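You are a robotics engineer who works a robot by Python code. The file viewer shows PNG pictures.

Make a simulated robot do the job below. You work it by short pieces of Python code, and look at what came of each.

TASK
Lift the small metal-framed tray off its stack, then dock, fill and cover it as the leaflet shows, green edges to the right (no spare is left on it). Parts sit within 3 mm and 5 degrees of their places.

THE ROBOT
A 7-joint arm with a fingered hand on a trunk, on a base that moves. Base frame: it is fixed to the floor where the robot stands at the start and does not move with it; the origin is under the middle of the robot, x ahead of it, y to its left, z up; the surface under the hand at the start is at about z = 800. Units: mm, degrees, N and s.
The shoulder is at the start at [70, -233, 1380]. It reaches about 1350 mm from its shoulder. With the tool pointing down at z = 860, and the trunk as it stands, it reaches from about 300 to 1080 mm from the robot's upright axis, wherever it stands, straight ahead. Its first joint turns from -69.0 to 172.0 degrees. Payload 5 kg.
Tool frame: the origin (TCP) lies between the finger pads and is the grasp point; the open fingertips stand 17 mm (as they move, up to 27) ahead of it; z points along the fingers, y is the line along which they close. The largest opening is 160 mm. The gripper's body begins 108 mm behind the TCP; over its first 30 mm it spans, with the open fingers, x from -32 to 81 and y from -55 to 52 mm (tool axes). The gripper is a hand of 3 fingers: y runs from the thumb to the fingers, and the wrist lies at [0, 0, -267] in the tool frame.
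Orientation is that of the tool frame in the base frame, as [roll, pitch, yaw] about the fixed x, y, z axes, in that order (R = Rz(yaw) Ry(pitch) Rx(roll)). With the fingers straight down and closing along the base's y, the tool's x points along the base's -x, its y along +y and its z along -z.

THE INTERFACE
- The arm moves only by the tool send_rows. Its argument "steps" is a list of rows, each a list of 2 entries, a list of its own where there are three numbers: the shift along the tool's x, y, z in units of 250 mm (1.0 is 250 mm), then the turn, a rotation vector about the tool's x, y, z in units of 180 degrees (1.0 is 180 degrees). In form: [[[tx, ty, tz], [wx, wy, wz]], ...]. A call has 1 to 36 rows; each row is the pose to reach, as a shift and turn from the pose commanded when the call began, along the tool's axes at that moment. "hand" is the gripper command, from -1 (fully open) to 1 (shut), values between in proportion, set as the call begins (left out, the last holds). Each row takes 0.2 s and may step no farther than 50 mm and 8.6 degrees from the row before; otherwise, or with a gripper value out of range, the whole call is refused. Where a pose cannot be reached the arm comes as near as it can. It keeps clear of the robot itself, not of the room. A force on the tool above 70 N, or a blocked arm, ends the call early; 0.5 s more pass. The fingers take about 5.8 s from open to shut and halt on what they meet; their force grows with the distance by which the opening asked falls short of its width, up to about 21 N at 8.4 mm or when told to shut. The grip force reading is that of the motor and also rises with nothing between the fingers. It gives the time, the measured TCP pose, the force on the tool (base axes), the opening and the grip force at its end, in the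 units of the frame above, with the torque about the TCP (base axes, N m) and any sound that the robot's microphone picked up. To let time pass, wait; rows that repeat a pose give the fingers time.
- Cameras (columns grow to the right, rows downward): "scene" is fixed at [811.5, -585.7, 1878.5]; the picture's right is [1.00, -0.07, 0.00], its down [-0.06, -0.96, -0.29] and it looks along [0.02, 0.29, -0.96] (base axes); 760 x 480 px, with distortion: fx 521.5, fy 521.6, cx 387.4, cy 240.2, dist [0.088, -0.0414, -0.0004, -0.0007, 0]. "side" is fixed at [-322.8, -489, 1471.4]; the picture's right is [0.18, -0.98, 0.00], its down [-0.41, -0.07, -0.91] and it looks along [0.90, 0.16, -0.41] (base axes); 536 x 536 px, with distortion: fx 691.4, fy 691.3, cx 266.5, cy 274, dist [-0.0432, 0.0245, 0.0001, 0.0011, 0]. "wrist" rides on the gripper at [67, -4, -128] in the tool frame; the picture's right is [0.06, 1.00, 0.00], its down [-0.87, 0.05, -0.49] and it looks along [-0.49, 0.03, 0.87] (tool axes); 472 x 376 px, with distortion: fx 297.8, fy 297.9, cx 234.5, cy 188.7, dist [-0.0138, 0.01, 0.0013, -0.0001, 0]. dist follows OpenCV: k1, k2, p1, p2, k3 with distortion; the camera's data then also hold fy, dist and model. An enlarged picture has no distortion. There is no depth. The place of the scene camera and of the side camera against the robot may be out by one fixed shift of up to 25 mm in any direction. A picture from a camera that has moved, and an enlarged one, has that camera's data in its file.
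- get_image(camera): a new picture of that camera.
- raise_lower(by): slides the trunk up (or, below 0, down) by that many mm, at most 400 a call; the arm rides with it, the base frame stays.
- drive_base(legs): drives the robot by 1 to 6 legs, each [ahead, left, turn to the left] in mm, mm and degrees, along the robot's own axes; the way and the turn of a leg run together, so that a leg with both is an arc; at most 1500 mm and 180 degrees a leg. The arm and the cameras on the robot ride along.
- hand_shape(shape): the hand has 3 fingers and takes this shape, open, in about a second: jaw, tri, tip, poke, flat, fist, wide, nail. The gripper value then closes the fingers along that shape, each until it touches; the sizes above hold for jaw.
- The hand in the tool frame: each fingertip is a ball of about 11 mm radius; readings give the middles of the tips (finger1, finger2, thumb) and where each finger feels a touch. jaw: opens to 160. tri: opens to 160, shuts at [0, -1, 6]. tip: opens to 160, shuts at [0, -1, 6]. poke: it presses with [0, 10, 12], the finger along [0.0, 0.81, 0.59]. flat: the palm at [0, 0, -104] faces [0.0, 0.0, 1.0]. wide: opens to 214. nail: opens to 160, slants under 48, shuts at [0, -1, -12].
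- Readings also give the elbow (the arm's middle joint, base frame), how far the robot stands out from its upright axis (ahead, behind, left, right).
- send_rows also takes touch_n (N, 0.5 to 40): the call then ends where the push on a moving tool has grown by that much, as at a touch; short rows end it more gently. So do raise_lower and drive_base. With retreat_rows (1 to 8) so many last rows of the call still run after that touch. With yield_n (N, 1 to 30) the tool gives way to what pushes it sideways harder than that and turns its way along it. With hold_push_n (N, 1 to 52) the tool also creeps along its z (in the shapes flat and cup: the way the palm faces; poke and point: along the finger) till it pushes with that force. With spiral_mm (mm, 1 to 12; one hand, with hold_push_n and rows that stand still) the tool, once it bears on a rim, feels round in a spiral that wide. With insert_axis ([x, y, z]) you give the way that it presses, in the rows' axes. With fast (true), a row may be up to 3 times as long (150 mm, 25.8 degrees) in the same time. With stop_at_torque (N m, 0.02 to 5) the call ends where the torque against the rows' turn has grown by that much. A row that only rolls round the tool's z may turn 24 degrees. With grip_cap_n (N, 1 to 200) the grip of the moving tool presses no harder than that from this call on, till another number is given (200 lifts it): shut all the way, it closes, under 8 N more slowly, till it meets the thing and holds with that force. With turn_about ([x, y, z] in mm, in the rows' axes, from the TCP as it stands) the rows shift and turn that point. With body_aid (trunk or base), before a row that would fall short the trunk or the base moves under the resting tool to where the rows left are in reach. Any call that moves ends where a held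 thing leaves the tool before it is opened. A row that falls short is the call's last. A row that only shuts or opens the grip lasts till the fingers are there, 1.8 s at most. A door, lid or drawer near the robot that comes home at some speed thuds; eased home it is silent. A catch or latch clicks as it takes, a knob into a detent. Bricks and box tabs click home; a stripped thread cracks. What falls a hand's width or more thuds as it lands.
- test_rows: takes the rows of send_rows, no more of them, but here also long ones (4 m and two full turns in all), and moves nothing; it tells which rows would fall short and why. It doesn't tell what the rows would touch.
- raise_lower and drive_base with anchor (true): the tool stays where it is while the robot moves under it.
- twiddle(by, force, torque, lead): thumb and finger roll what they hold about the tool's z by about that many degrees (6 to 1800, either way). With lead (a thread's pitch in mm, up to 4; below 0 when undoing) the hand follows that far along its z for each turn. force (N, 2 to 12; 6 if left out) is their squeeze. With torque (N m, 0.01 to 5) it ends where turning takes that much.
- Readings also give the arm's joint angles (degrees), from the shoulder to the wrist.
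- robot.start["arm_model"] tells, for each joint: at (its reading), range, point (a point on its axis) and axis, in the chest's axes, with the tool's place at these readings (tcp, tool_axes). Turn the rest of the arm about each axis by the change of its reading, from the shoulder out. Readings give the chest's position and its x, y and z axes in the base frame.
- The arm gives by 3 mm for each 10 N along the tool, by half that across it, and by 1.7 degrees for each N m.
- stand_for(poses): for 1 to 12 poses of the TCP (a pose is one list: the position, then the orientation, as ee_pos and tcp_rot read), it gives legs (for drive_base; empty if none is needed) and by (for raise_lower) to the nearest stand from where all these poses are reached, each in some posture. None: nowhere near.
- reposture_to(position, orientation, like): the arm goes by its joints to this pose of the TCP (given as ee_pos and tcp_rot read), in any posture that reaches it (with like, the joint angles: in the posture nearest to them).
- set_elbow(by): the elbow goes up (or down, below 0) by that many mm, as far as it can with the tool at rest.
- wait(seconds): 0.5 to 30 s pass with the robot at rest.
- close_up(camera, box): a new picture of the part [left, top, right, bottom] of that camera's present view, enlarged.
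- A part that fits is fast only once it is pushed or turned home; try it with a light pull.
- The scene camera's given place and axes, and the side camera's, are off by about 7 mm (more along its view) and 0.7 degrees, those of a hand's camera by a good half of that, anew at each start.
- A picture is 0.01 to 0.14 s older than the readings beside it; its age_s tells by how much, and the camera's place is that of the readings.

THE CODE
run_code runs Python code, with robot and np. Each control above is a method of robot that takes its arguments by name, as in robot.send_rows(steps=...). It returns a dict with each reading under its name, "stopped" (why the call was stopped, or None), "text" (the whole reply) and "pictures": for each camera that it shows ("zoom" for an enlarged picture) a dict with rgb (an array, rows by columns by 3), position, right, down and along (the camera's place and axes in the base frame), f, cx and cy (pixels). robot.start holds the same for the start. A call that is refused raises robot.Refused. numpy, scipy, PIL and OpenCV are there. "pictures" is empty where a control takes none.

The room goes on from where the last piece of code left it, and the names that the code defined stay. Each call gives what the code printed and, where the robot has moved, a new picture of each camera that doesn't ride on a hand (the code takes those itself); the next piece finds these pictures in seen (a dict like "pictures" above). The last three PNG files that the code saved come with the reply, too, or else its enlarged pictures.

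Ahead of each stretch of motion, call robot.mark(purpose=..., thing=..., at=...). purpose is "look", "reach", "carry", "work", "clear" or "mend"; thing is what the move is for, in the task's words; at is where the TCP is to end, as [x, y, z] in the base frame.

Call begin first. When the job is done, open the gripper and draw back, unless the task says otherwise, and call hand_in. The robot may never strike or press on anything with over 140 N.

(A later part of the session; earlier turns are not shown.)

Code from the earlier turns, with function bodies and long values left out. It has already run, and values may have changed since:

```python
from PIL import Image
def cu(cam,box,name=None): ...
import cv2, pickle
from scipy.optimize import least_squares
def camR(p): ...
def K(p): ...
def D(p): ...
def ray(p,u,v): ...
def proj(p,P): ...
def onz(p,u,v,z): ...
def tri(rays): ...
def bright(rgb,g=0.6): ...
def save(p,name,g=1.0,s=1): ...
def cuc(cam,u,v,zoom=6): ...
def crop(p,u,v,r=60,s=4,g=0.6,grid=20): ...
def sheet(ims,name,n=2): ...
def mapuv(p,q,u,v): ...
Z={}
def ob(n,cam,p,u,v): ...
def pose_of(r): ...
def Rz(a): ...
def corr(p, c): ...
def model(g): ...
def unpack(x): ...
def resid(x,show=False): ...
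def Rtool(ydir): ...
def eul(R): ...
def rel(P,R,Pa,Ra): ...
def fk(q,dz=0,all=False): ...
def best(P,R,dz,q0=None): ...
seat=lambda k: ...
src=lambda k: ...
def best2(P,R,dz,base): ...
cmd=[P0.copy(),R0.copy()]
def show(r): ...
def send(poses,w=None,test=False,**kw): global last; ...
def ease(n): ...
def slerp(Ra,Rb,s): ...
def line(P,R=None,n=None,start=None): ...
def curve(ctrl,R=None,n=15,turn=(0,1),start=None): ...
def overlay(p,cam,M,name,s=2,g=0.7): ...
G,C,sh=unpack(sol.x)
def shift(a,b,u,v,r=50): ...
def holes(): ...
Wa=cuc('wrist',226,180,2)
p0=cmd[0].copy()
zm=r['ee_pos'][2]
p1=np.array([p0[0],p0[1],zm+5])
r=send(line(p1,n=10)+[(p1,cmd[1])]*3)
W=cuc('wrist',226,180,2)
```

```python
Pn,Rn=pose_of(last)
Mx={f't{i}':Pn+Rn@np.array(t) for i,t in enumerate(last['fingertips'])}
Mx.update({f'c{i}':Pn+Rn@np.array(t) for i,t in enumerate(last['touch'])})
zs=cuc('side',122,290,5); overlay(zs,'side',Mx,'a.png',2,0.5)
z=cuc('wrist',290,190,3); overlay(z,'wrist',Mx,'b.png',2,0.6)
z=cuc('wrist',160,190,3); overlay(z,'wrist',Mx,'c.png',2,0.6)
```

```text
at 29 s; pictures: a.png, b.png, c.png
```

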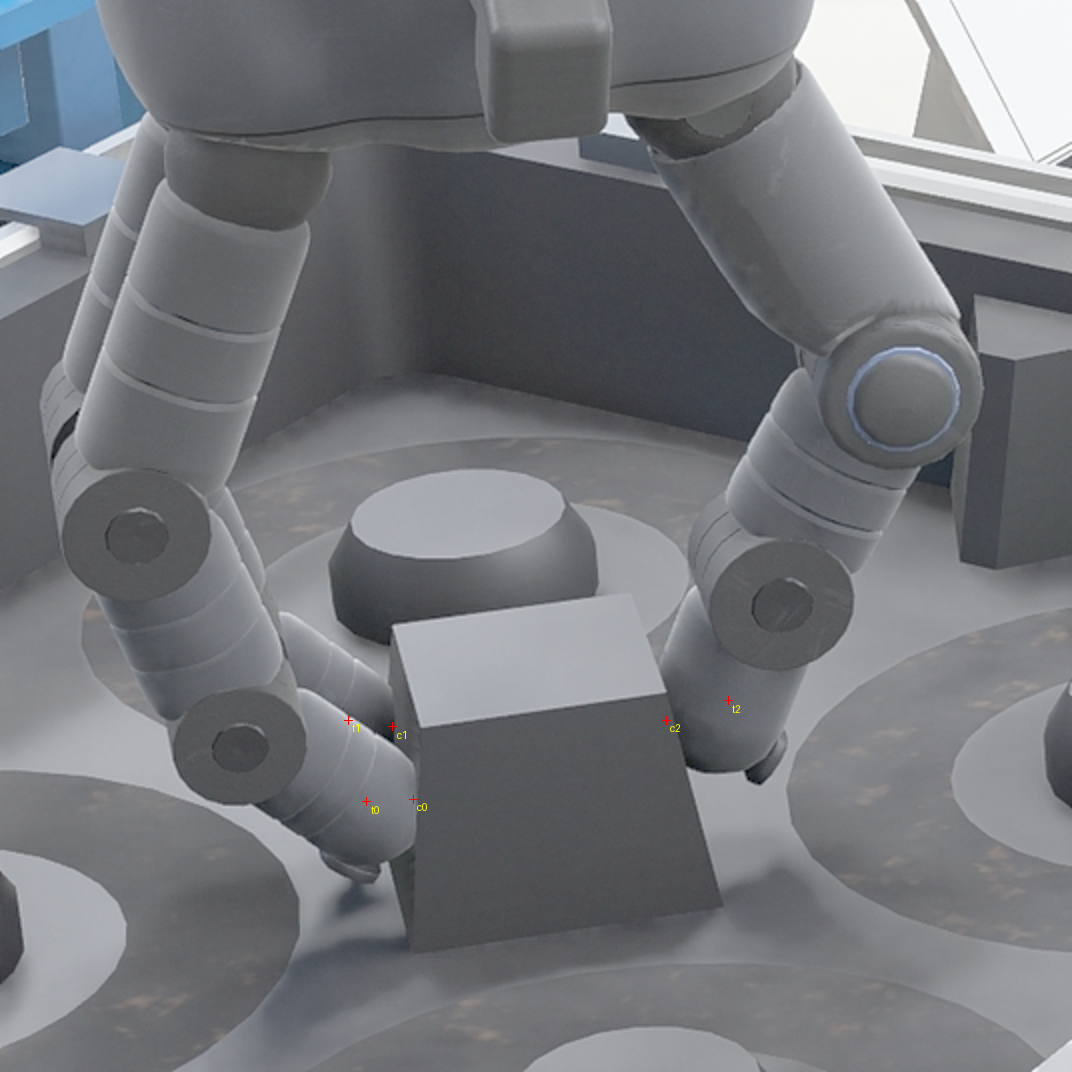

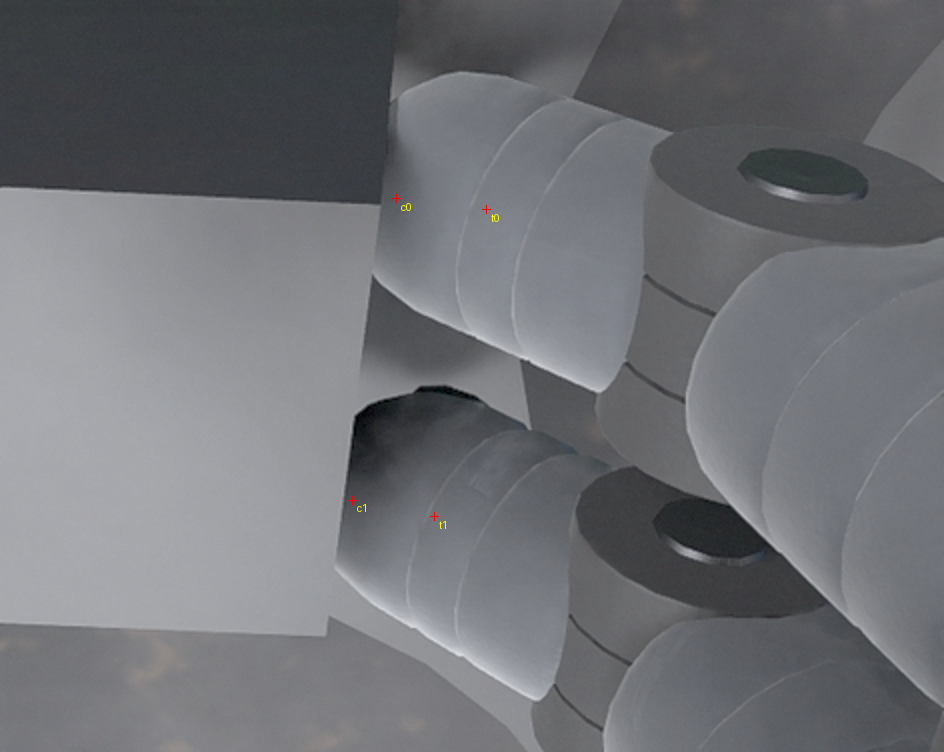

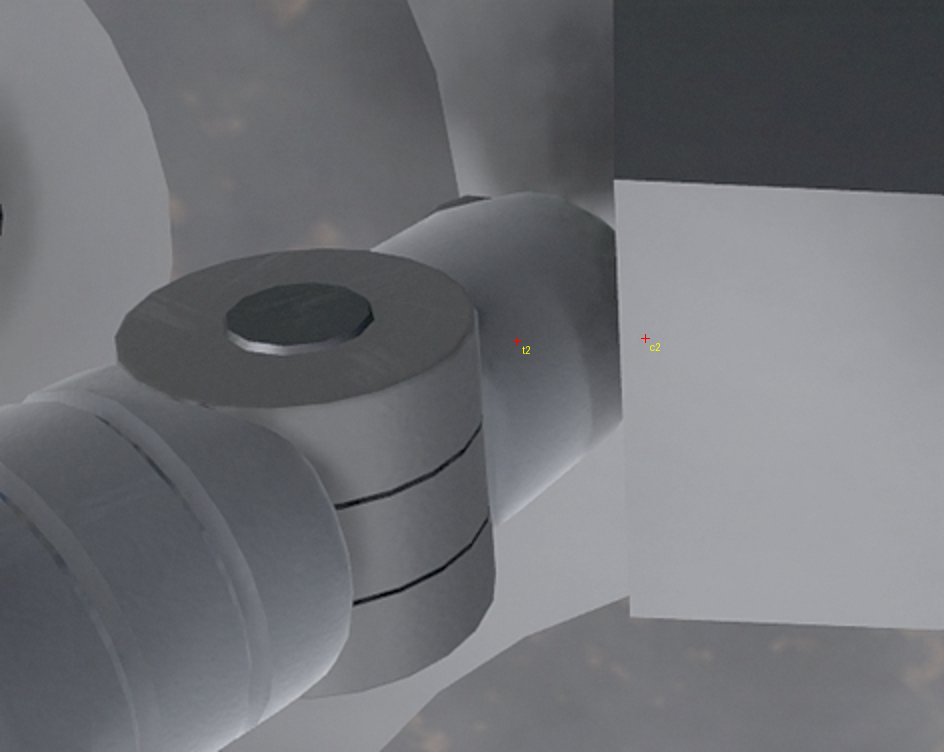

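```python
import os,glob
fs=sorted(f for f in glob.glob('**/*zoom.png',recursive=True))
L=[f for f in fs if Image.open(f).size[0]==472]
print(L[-14:])
```

```text
['pics/072_zoom.png', 'pics/074_zoom.png', 'pics/076_zoom.png', 'pics/078_zoom.png', 'pics/080_zoom.png', 'pics/089_zoom.png', 'pics/091_zoom.png', 'pics/097_zoom.png', 'pics/099_zoom.png', 'pics/106_zoom.png', 'pics/109_zoom.png', 'pics/111_zoom.png', 'pics/118_zoom.png', 'pics/119_zoom.png']
at 29 s; pictures: none, as the robot has not moved
```

```python
ld=lambda n:{'rgb':np.array(Image.open(f'pics/{n:03d}_zoom.png').convert('RGB'))}
st={'free':72,'pull7':74,'pull9':76,'pull10a':78,'pull10':99,'push22':106,'push34':109,'pull10b':111}
sheet([Image.fromarray(bright(ld(st[k])['rgb'],0.6)).resize((708,564),Image.BICUBIC) for k in ['free','pull10','push22','push34']],'a.png',2)
def tm(a,b,box):
    A=cv2.cvtColor(a['rgb'],cv2.COLOR_RGB2GRAY).astype(np.float32);B=cv2.cvtColor(b['rgb'],cv2.COLOR_RGB2GRAY).astype(np.float32)
    B=cv2.copyMakeBorder(B,20,20,20,20,cv2.BORDER_REPLICATE)
    l,t,r,bt=box;m=cv2.matchTemplate(B[t:bt+40,l:r+40],A[t:bt,l:r],cv2.TM_CCOEFF_NORMED);_,s,_,(x,y)=cv2.minMaxLoc(m)
    f=lambda a,b,c:(a-c)/(2*(a-2*b+c))
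    return np.array([x+f(*m[y,x-1:x+2])-20,y+f(*m[y-1:y+2,x])-20])
def edges(p,v):
    g=cv2.cvtColor(p['rgb'],cv2.COLOR_RGB2GRAY).astype(float)
    col=np.diff(g[:,225:255].mean(1)); v0=120+np.argmax(col[120:190]); w=col[v0-2:v0+3].clip(0); vv=(w*np.arange(v0-2,v0+3)).sum()/w.sum()+.5
    d=np.diff(g[v0+10:v0+20].mean(0)); o=[]
    for a,b,s in ((130,170,1),(315,350,-1)):
        i=a+np.argmax(s*d[a:b]); w=(s*d[i-1:i+2]).clip(0); o.append((w*np.arange(i-1,i+2)).sum()/w.sum()+.5)
    return np.array(o+[vv])
for k,n in st.items():
    b=ld(n); a=ld(99)
    print(k,'thumbDIP',tm(a,b,(15,170,80,205)),'f1 ring',tm(a,b,(350,100,412,200)),'f1 DIP',tm(a,b,(420,125,462,160)),'f2 DIP',tm(a,b,(415,245,455,272)),'post',edges(b,0))
```

```text
free thumbDIP [-5.34  0.15] f1 ring [3.72 0.17] f1 DIP [3.84 0.25] f2 DIP [ 3.25 -0.09] post [144.78 335.5  163.73]
pull7 thumbDIP [-5.16  0.1 ] f1 ring [3.8  0.11] f1 DIP [3.77 0.29] f2 DIP [ 3.14 -0.01] post [145.25 335.57 162.99]
pull9 thumbDIP [-3.7  -0.11] f1 ring [3.83 0.08] f1 DIP [3.75 0.29] f2 DIP [ 3.09 -0.01] post [146.17 335.49 161.59]
pull10a thumbDIP [-1.55 -0.07] f1 ring [2.86 0.08] f1 DIP [2.79 0.21] f2 DIP [ 2.38 -0.17] post [149.25 338.41 155.07]
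pull10 thumbDIP [-0. -0.] f1 ring [ 0.   -0.01] f1 DIP [-0.02  0.03] f2 DIP [ 0.   -0.02] post [151.11 332.   147.25]
push22 thumbDIP [0.68 0.97] f1 ring [2.17 1.02] f1 DIP [2.9  0.43] f2 DIP [ 2.47 -0.15] post [151.94 335.25 150.6 ]
push34 thumbDIP [-1.22  1.69] f1 ring [2.03 2.01] f1 DIP [4.2  0.93] f2 DIP [4.19 0.76] post [149.84 334.75 153.16]
pull10b thumbDIP [-0.37  0.28] f1 ring [-0.88  0.19] f1 DIP [-0.03  0.17] f2 DIP [ 0.14 -0.14] post [151.59 331.94 145.89]
at 29 s; pictures: a.png
```

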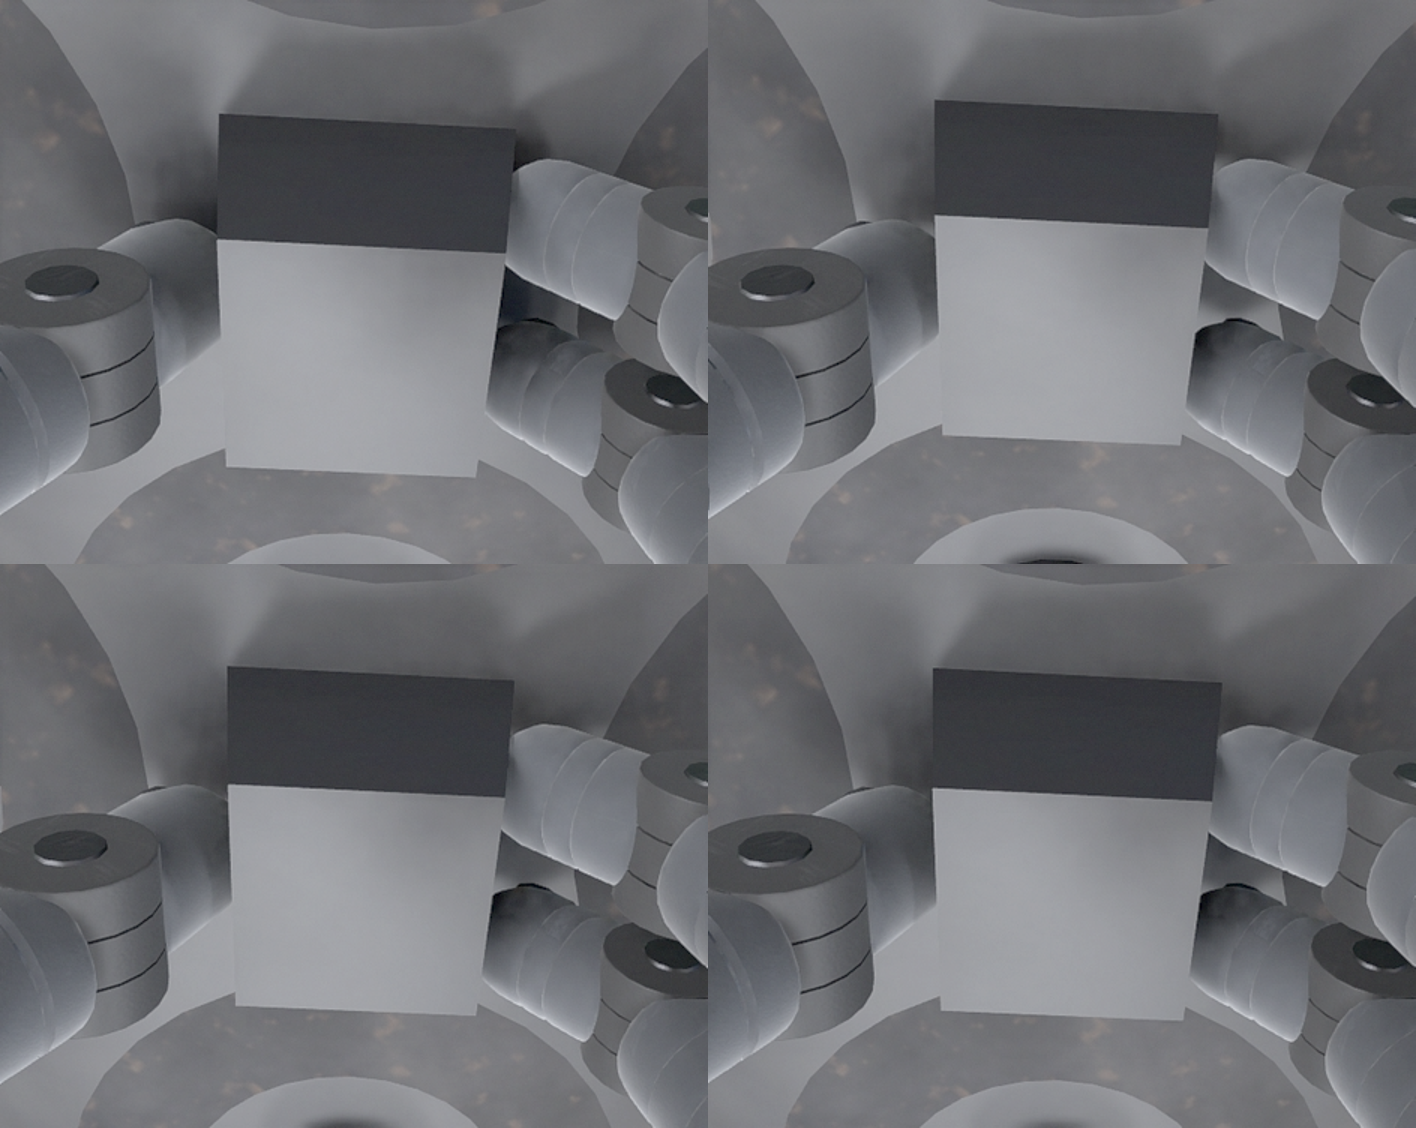

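```python
p0=cmd[0].copy(); ey=cmd[1][:,1].copy(); ey[2]=0
p1=p0-2*ey
r=send(line(p1,n=3)+[(p1,cmd[1])]*4); holes()
p2=p1+[0,0,-3]; p3=p2+2*ey
r=send(line(p2,n=2)+line(p3,n=3,start=(p2,cmd[1]))+[(p3,cmd[1])]*4); holes()
save(cuc('wrist',226,180,2),'a.png',0.7)
```

```text
t 30.5 stop None | pos [644.4 -79.2 946.7] rot [179.7, 0.2, -151.7] ydir 118.3 | F [0.4, 1.7, -10.3] M [0.05, -0.01, -0.01] | w 39.9 gf 21.0
   cmd [643.72 -80.61 948.  ] tips [[15.0, 29.7, 6.0], [-15.0, 29.5, 5.7], [0.2, -31.5, 4.1]] q [104.9, 26.8, -119.4, 117.2, -64.0, 1.6, 59.2] chest z 1381.0
    {'mean force': [-0.23, 0.78, -9.23], 'touch': [[15.6, 22.2, 7.1], [-15.4, 21.8, 8.1], [0.2, -22.3, 5.6]], "joints allow a turn about the tool's z of": [110.0, -230.0]}
scene hNE [ 1.83 -1.07  0.99]
scene hSE [ 5.61 -0.71  0.96]
side hSW [ 6.16 -2.68  0.97]
side hSE [ 0.64 -2.18  1.  ]
t 32.4 stop None | pos [644.3 -79.3 946.3] rot [179.7, 0.3, -151.7] ydir 118.3 | F [1.5, -2.1, 0.9] M [0.01, 0.02, -0.01] | w 39.9 gf 21.1
   cmd [642.77 -78.85 945.  ] tips [[15.0, 29.7, 6.0], [-15.0, 29.5, 5.7], [0.2, -31.5, 4.1]] q [104.8, 26.7, -119.3, 117.1, -64.0, 1.5, 59.2] chest z 1379.9
    {'mean force': [2.26, -2.05, 0.18], 'touch': [[15.2, 22.1, 7.2], [-14.4, 22.5, 7.6], [-0.1, -22.0, 6.0]], "joints allow a turn about the tool's z of": [110.0, -230.0]}
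scene hNE [ 1.89 -0.49  0.99]
scene hSE [5.71 0.01 0.98]
side hSW [ 7.17 -2.56  0.97]
side hSE [ 1.42 -1.95  1.  ]
at 32 s; pictures: scene, side, a.png
```

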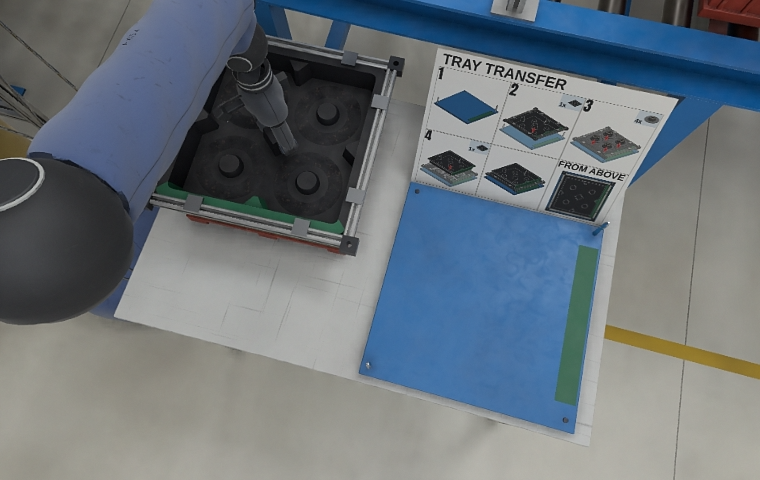

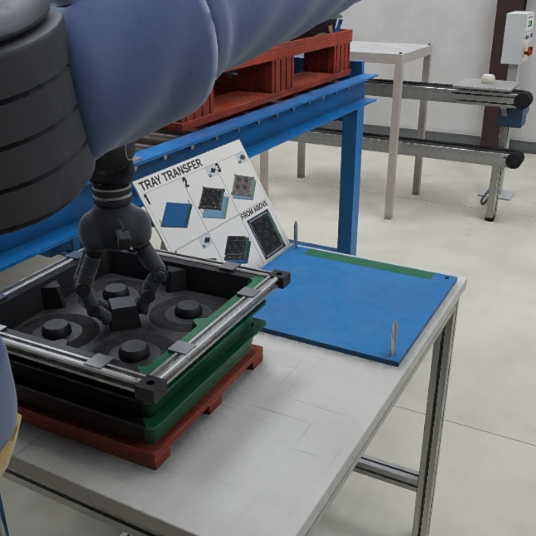

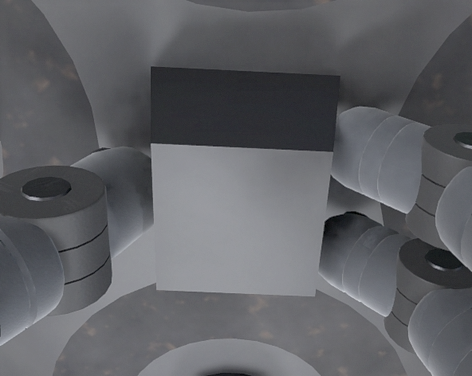

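```python
b=cuc('wrist',226,180,2); a=ld(99)
def track(b):
    print('thumbDIP',tm(a99,b,(15,170,80,205)),'f1 ring',tm(a99,b,(350,100,412,200)),'f1 DIP',tm(a99,b,(420,125,462,160)),'f2 DIP',tm(a99,b,(415,245,455,272)),'post',edges(b,0))
a99=a
track(b)
print([m for m in dir(robot) if not m.startswith('_')])
```

```text
thumbDIP [-0.21  0.26] f1 ring [0.3  0.64] f1 DIP [0.16 0.14] f2 DIP [ 0.25 -0.24] post [150.98 331.69 147.06]
['Refused', 'start']
at 32 s; pictures: 132_zoom.png
```

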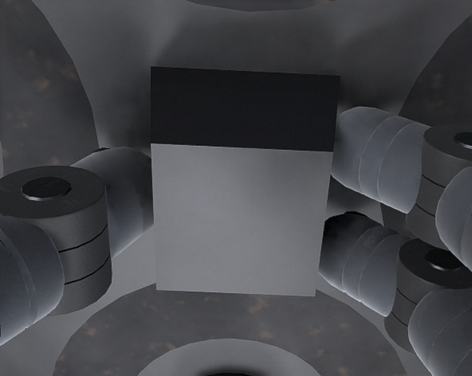

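```python
pc=cmd[0]-1.0*ey+[0,0,-3]
for s in (3,-3,0):
    p=pc+s*ey
    r=send(line(p,n=3)+[(p,cmd[1])]*2); track(cuc('wrist',226,180,2))
p=pc+[0,0,9]
r=send([(pc+[0,0,z],cmd[1]) for z in [1.5,3,4,4.7,5.2,5.6,6,6.4,6.8,7.2,7.6,8,8.4,8.8,9,9,9]])
W=cuc('wrist',226,180,2); track(W); holes(); save(W,'a.png',0.7)
```

```text
t 33.5 stop None | pos [643.9 -79.1 945.5] rot [180.0, 0.1, -151.8] ydir 118.2 | F [2.0, -3.8, 9.4] M [-0.06, 0.0, -0.01] | w 40.0 gf 21.4
   cmd [641.81 -77.09 942.  ] tips [[15.5, 29.2, 5.7], [-15.0, 29.5, 5.7], [0.2, -31.5, 4.1]] q [104.6, 26.5, -119.3, 117.0, -64.1, 1.4, 59.3] chest z 1380.5
    {'mean force': [2.32, -4.54, 8.16], 'touch': [[15.5, 21.7, 7.0], [-14.4, 21.7, 6.6], [-0.7, -22.9, 6.4]], "joints allow a turn about the tool's z of": [110.0, -230.0]}
thumbDIP [-1.35  0.29] f1 ring [-0.97  0.93] f1 DIP [-0.39  0.36] f2 DIP [-0.37  0.11] post [149.04 330.39 147.68]
t 34.6 stop None | pos [644.4 -80.1 946. ] rot [179.6, 0.3, -151.7] ydir 118.3 | F [-1.0, 5.5, 7.9] M [0.09, 0.02, -0.03] | w 40.5 gf 20.8
   cmd [644.67 -82.36 942.  ] tips [[14.9, 29.6, 6.4], [-14.6, 31.5, 6.0], [-0.3, -30.1, 4.2]] q [104.6, 27.0, -119.3, 117.0, -63.9, 1.5, 58.7] chest z 1380.5
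    {'mean force': [-2.46, 4.78, 7.57], 'touch': [[14.7, 22.9, 6.5], [-15.1, 23.4, 7.3], [0.7, -23.1, 5.1]], "joints allow a turn about the tool's z of": [110.0, -230.0]}
thumbDIP [2.35 0.89] f1 ring [3.06 0.98] f1 DIP [4.29 0.54] f2 DIP [ 3.13 -0.09] post [154.99 336.54 148.19]
t 35.7 stop None | pos [644.2 -79.9 945.9] rot [179.7, 0.3, -151.7] ydir 118.3 | F [1.1, 2.0, 7.9] M [0.02, 0.01, 0.03] | w 40.9 gf 20.7
   cmd [643.24 -79.73 942.  ] tips [[14.9, 29.6, 6.4], [-14.6, 31.5, 6.0], [-0.3, -30.1, 4.2]] q [104.6, 26.9, -119.2, 117.0, -64.0, 1.4, 58.9] chest z 1380.5
    {'mean force': [1.21, 2.01, 7.82], 'touch': [[15.1, 23.1, 7.1], [-14.9, 23.3, 7.2], [-0.3, -22.1, 4.4]], "joints allow a turn about the tool's z of": [110.0, -230.0]}
thumbDIP [1.69 1.02] f1 ring [2.63 1.11] f1 DIP [3.77 0.68] f2 DIP [2.64 0.23] post [153.71 335.5  148.77]
t 39.2 stop None | pos [644.1 -79.5 949.4] rot [179.8, 0.2, -151.7] ydir 118.3 | F [-0.2, 0.1, -9.7] M [0.03, -0.02, 0.03] | w 40.0 gf 20.7
   cmd [643.24 -79.73 951.  ] tips [[15.3, 29.9, 6.0], [-14.5, 29.4, 6.1], [-0.2, -31.1, 4.0]] q [104.8, 26.9, -118.9, 117.3, -64.4, 1.6, 59.2] chest z 1381.2
    {'mean force': [-0.61, 0.27, -9.48], 'touch': [[14.6, 20.9, 7.4], [-14.4, 21.4, 7.3], [0.9, -22.1, 6.3]], "joints allow a turn about the tool's z of": [110.0, -230.0]}
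thumbDIP [1.42 0.57] f1 ring [-2.86  0.01] f1 DIP [-1.54  0.07] f2 DIP [-1.11  0.05] post [153.05 330.36 140.93]
scene hNE [-0.08 -1.39  0.99]
scene hSE [ 3.89 -0.98  0.98]
side hSW [ 5.45 -1.29  0.97]
side hSE [-0.25 -1.44  0.99]
at 39 s; pictures: scene, side, a.png
```

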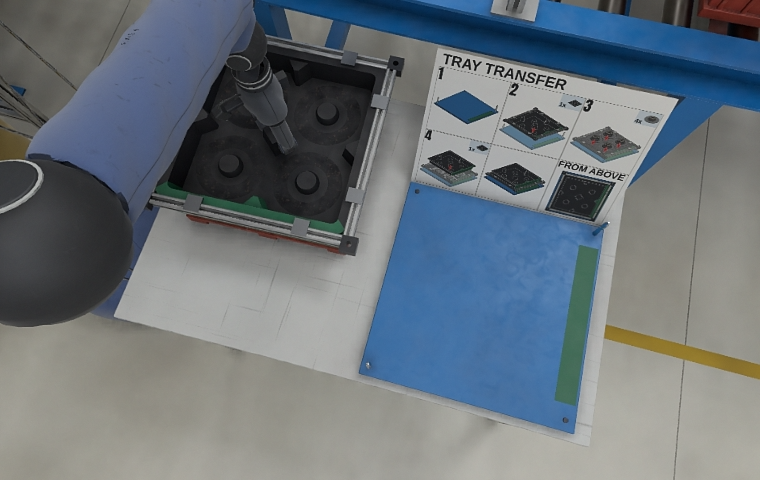

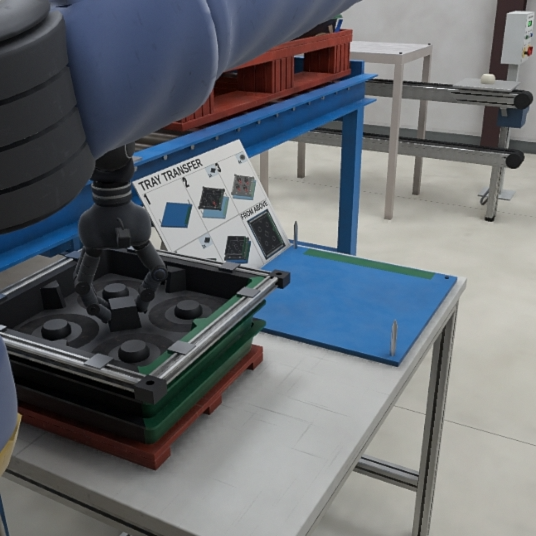

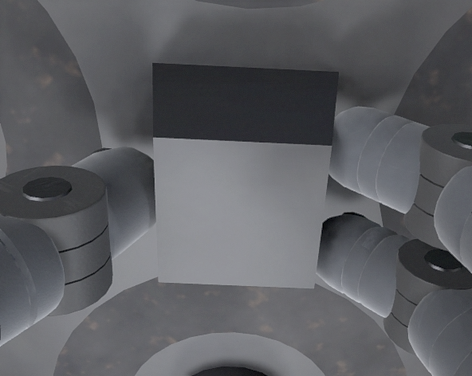

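```python
p=np.array([cmd[0][0],cmd[0][1],936.5])
r=send(line(cmd[0]+[0,0,-3],n=3)+line(p,n=4,start=(cmd[0]+[0,0,-3],cmd[1])),w=52)
try:
    r=robot.hand_shape(shape='fist'); last=r; show(r); print(r['text'])
except robot.Refused as e: print('refused',e)
W=robot.get_image(camera='wrist')['pictures']['wrist']; save(W,'a.png',0.7,2)
z=cuc('side',122,290,4.5); save(z,'b.png',0.5,2); holes()
```

```text
t 42.4 stop None | pos [644.7 -80.5 937.6] rot [179.8, 0.1, -151.6] ydir 118.4 | F [0.4, -0.1, -0.1] M [0.03, 0.0, 0.01] | w 52.5 gf 0.1
   cmd [643.24 -79.73 936.5 ] tips [[15.3, 34.9, 5.7], [-15.0, 36.4, 6.1], [-0.1, -37.9, 4.4]] q [103.7, 26.8, -119.1, 116.7, -64.2, 0.8, 58.7] chest z 1380.8
    {"joints allow a turn about the tool's z of": [110.0, -230.0]}
t 44.0 stop None | pos [643.5 -72.9 937. ] rot [-178.8, 0.2, -151.7] ydir 118.3 | F [-6.0, 13.9, -7.6] M [-0.19, -0.07, -0.07] | w 0.0 gf 0.0
   cmd [643.24 -79.73 936.5 ] tips [[15.2, -13.8, -11.8], [-15.3, -13.4, -12.0], [0.2, -74.8, 9.1]] q [103.9, 25.7, -119.3, 116.8, -64.8, 0.1, 59.8] chest z 1379.4
    {'touch': [[16.4, -21.9, -1.3], [-14.5, -20.8, -1.7], [0.1, -67.4, 8.3]]}
time_s: 44.0
ee_pos: [643.5, -72.9, 937.0]
tcp_rot: [-178.8, 0.2, -151.7]
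wrist_force: [-6.0, 13.9, -7.6]
torque: [-0.19, -0.07, -0.07]
gripper_width: 0.0
gripper_force: 0.0
shape: fist
fingertips: [[15.2, -13.8, -11.8], [-15.3, -13.4, -12.0], [0.2, -74.8, 9.1]]
touch: [[16.4, -21.9, -1.3], [-14.5, -20.8, -1.7], [0.1, -67.4, 8.3]]
joint angles: [103.9, 25.7, -119.3, 116.8, -64.8, 0.1, 59.8]
elbow: [580.8, -447.3, 1488.6]
trunk travel left (down, up): [-771.0, 169.0]
robot x, y, heading: [0.0, 0.2, 0.3]
stands out: [698.0, 280.0, 280.0, 540.0]
chest position: [5.7, -0.9, 1379.4]
chest axes: [[1.0, 0.0012, -0.004], [-0.0012, 1.0, 0.0006], [0.004, -0.0006, 1.0]]
scene hNE [-31.93 -42.17   0.98]
scene hSE [-38.78 -52.35   0.82]
side hSW [-98.09  18.23   0.96]
side hSE [-65.6   11.4    0.99]
at 45 s; pictures: scene, side, a.png, b.png
```

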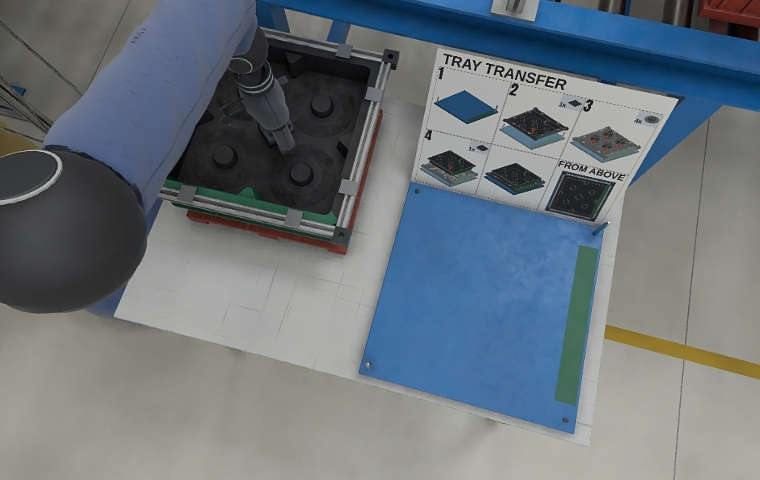

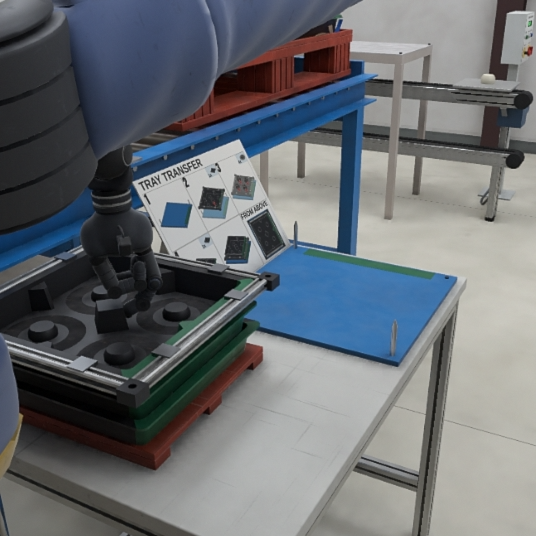

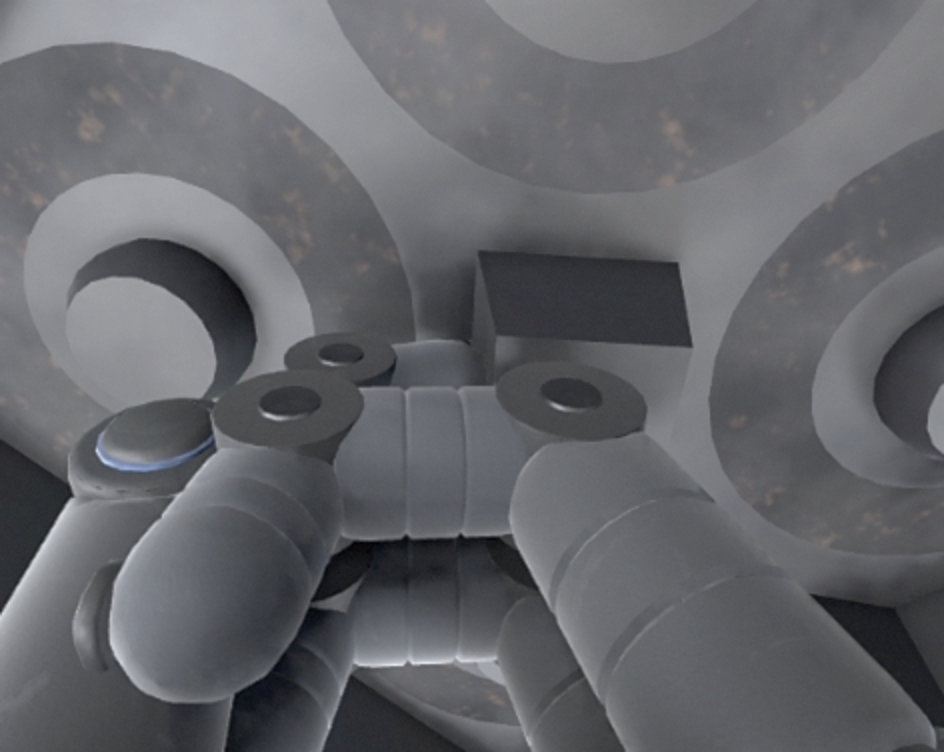

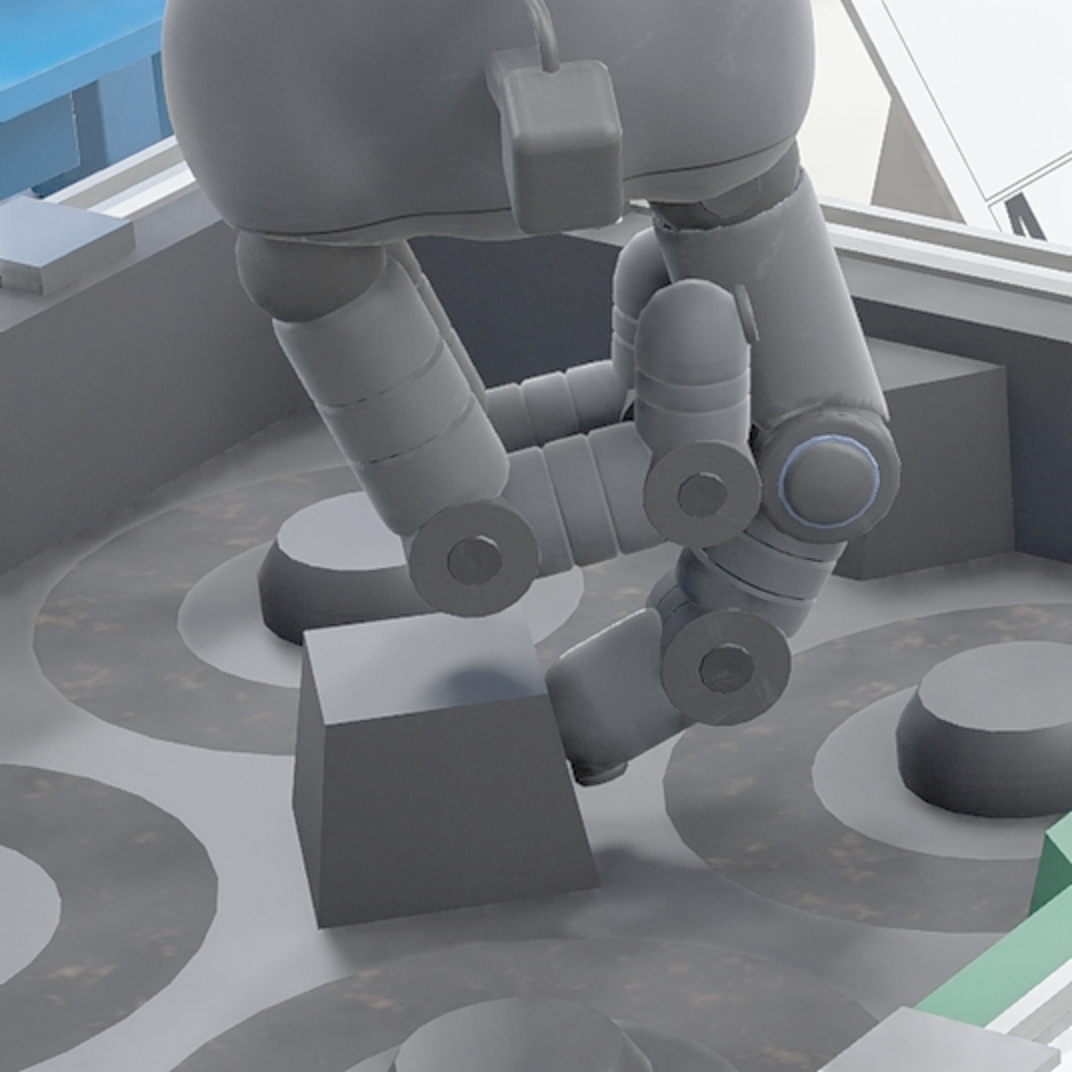

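```python
z=cu('side',[0,200,310,510]); save(z,'a.png',0.55,2)
z=cu('scene',[100,0,440,270]); save(z,'b.png',0.6,2)
z=cuc('side',119,352,6); Z['cone']=z; crop(z,268,268,r=130,s=4,g=0.5,grid=10).save('c.png')
```

```text
at 45 s; pictures: a.png, b.png, c.png
```

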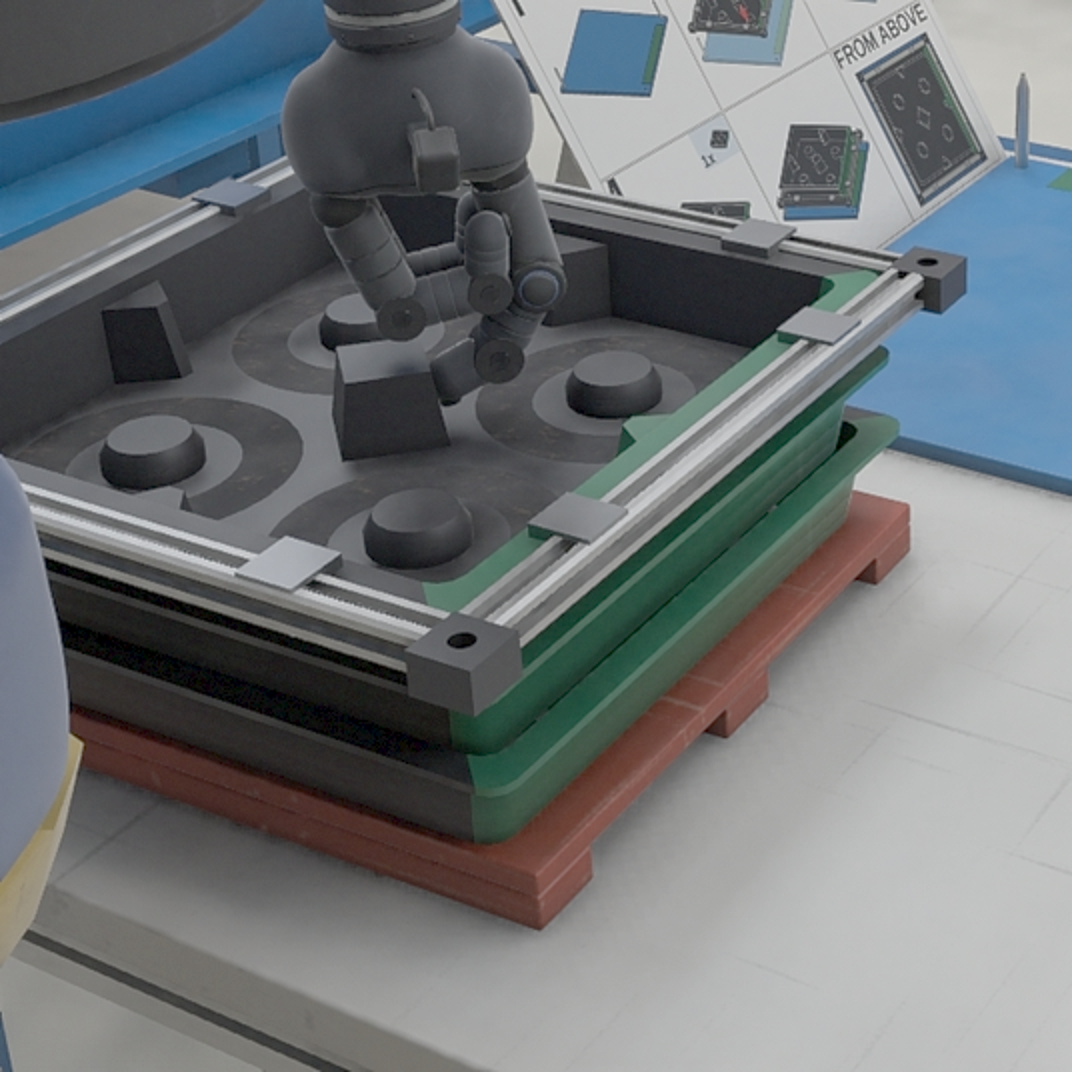

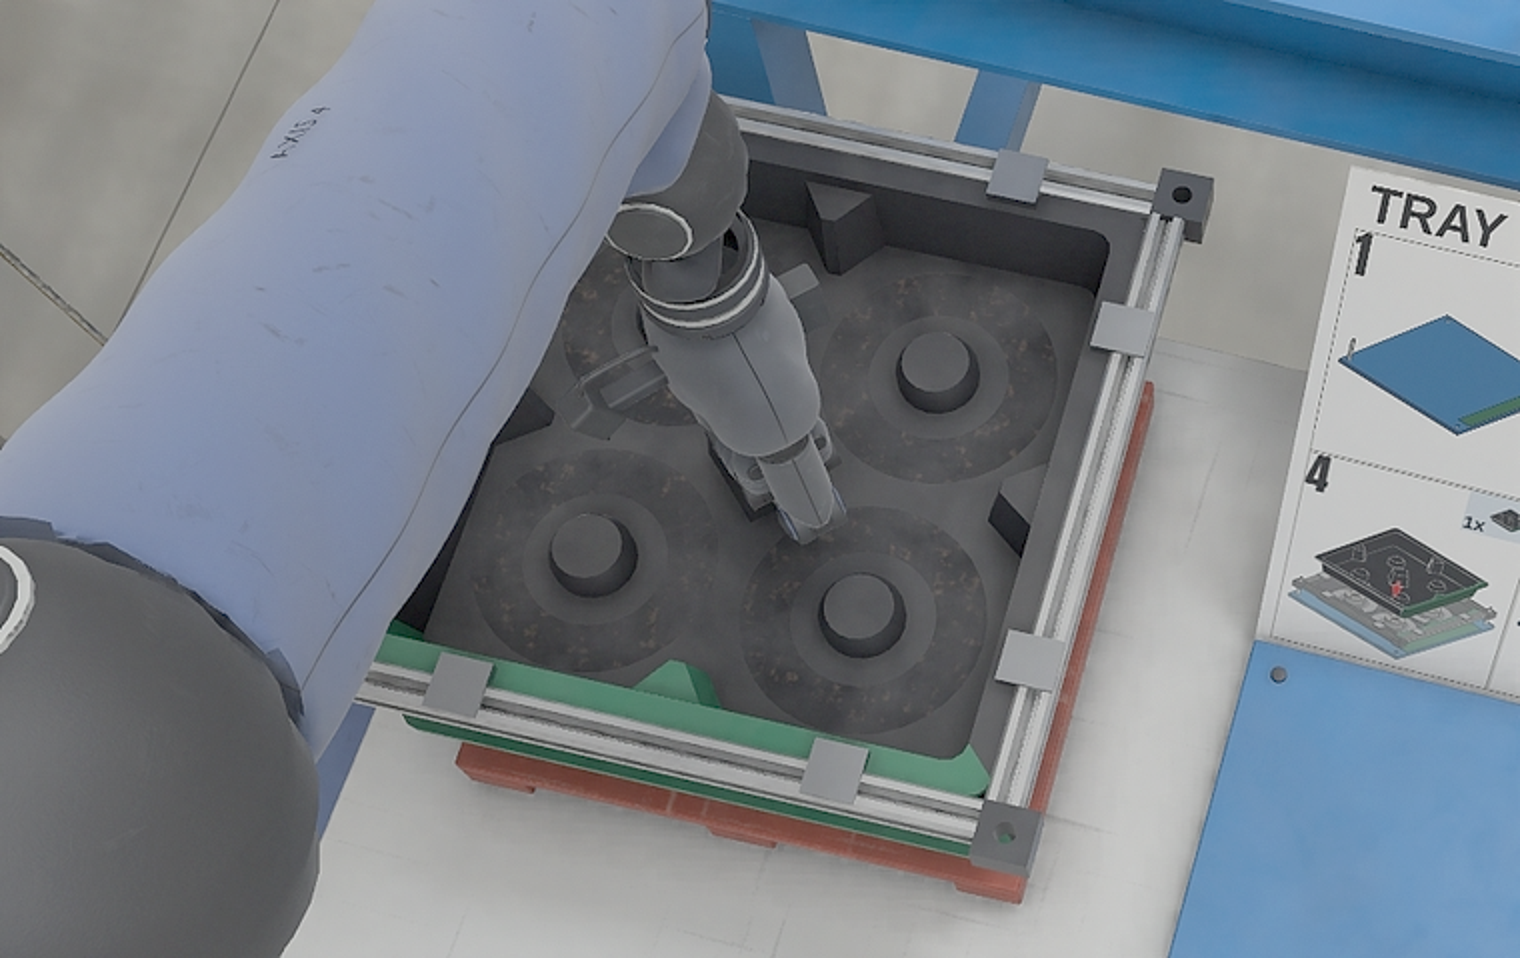

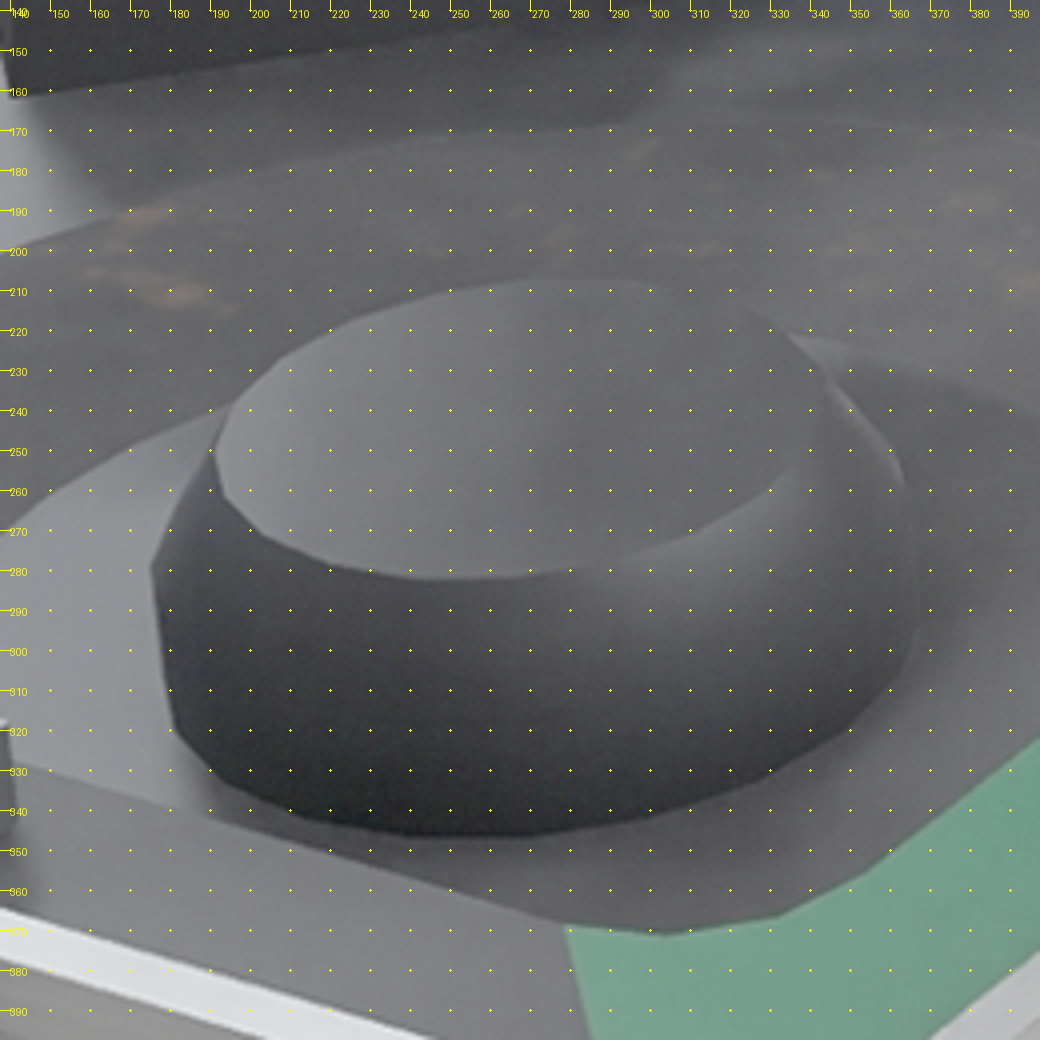

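```python
HB={('scene','hNE'):((396,66),(377.2,222)),('scene','hSW'):((143,198),(365.5,236.8)),('scene','hSE'):((348,245),(377.3,233.2)),('side','hSW'):((150,383),(263.2,267)),('side','hSE'):((280,275),(260.8,262))}
def tray_local():
    g=dict(G); g.update(tx=0,ty=0,tz=0,tyaw=0); M=model(g)
    return {k:v for k,v in M.items() if k[0] in 'hcpq'}
TL=tray_local()
def fit_flat(ob_,x0,z=None):
    def f(x):
        return np.concatenate([proj(corr(p,C[c]),np.array([x[0],x[1],G['tz'] if z is None else z])+Rz(x[2])@TL[n])[0]-uv for n,c,p,uv in ob_])
    s=least_squares(f,x0); return s.x,s.fun
o=[]
for (c,n),s_ in {('scene','hNE'):(-31.93,-42.17),('scene','hSE'):(-38.78,-52.35),('side','hSW'):(-98.09,18.23),('side','hSE'):(-65.6,11.4)}.items():
    o.append((n,c,Z[('sc_' if c=='scene' else 'sd_')+n],np.array(HB[c,n][1])+s_))
tp,res=fit_flat(o,[635,-62,-16.5]); print(tp,res)
Rg=Rtool(tp[2]+135); Ph=np.array([tp[0],tp[1],993])+Rg@[0,2,0]
robot.mark(purpose='mend',thing='small metal-framed tray',at=[float(a) for a in Ph])
off=np.array([-1.0,0.3,-0.8])  # commanded minus measured so far
cmd[0]=cmd[0]-off
r=send(curve([cmd[0]+[0,0,56]-3*ey,Ph],Rg,n=7))
r=robot.hand_shape(shape='jaw'); last=r; show(r)
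def trayM(tp,z=None): return {k:np.array([tp[0],tp[1],G['tz'] if z is None else z])+Rz(tp[2])@v for k,v in TL.items()}
W=robot.get_image(camera='wrist')['pictures']['wrist']; overlay(W,'wrist',trayM(tp),'a.png')
z=cuc('side',108,270,4); save(z,'b.png',0.5,2); holes()
```

```text
[634.01 -62.01 -16.76] [-0.25 -0.23  0.11 -0.21 -0.23 -0.01  0.7  -0.2 ]
t 46.5 stop None | pos [633.4 -60.8 994.2] rot [-178.1, 0.3, -152.2] ydir 117.79 | F [-0.5, -0.3, 0.4] M [0.04, 0.02, -0.02] | w 0.0 gf 0.0
   cmd [633.06 -60.25 993.  ] tips [[15.2, -28.1, -82.1], [-14.2, -28.7, -80.8], [0.1, -5.7, -10.1]] q [108.0, 24.6, -116.4, 119.3, -67.7, 4.1, 64.1] chest z 1379.3
    {"joints allow a turn about the tool's z of": [110.0, -240.0]}
t 47.4 stop None | pos [633.3 -60.8 994. ] rot [-178.2, 0.3, -152.2] ydir 117.79 | F [-1.1, 0.8, 0.6] M [0.0, 0.01, 0.01] | w 154.7 gf 0.0
   cmd [633.06 -60.25 993.  ] tips [[15.0, 74.9, 13.5], [-14.6, 74.6, 13.2], [-0.3, -90.0, 2.7]] q [107.9, 24.6, -116.4, 119.3, -67.7, 4.1, 64.1] chest z 1379.2
scene hNE [-31.55 -41.39   0.97]
scene hSE [-38.38 -51.77   0.83]
side hSW [-96.97  17.81   0.96]
side hSE [-64.84  11.13   0.99]
at 47 s; pictures: scene, side, a.png, b.png
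```

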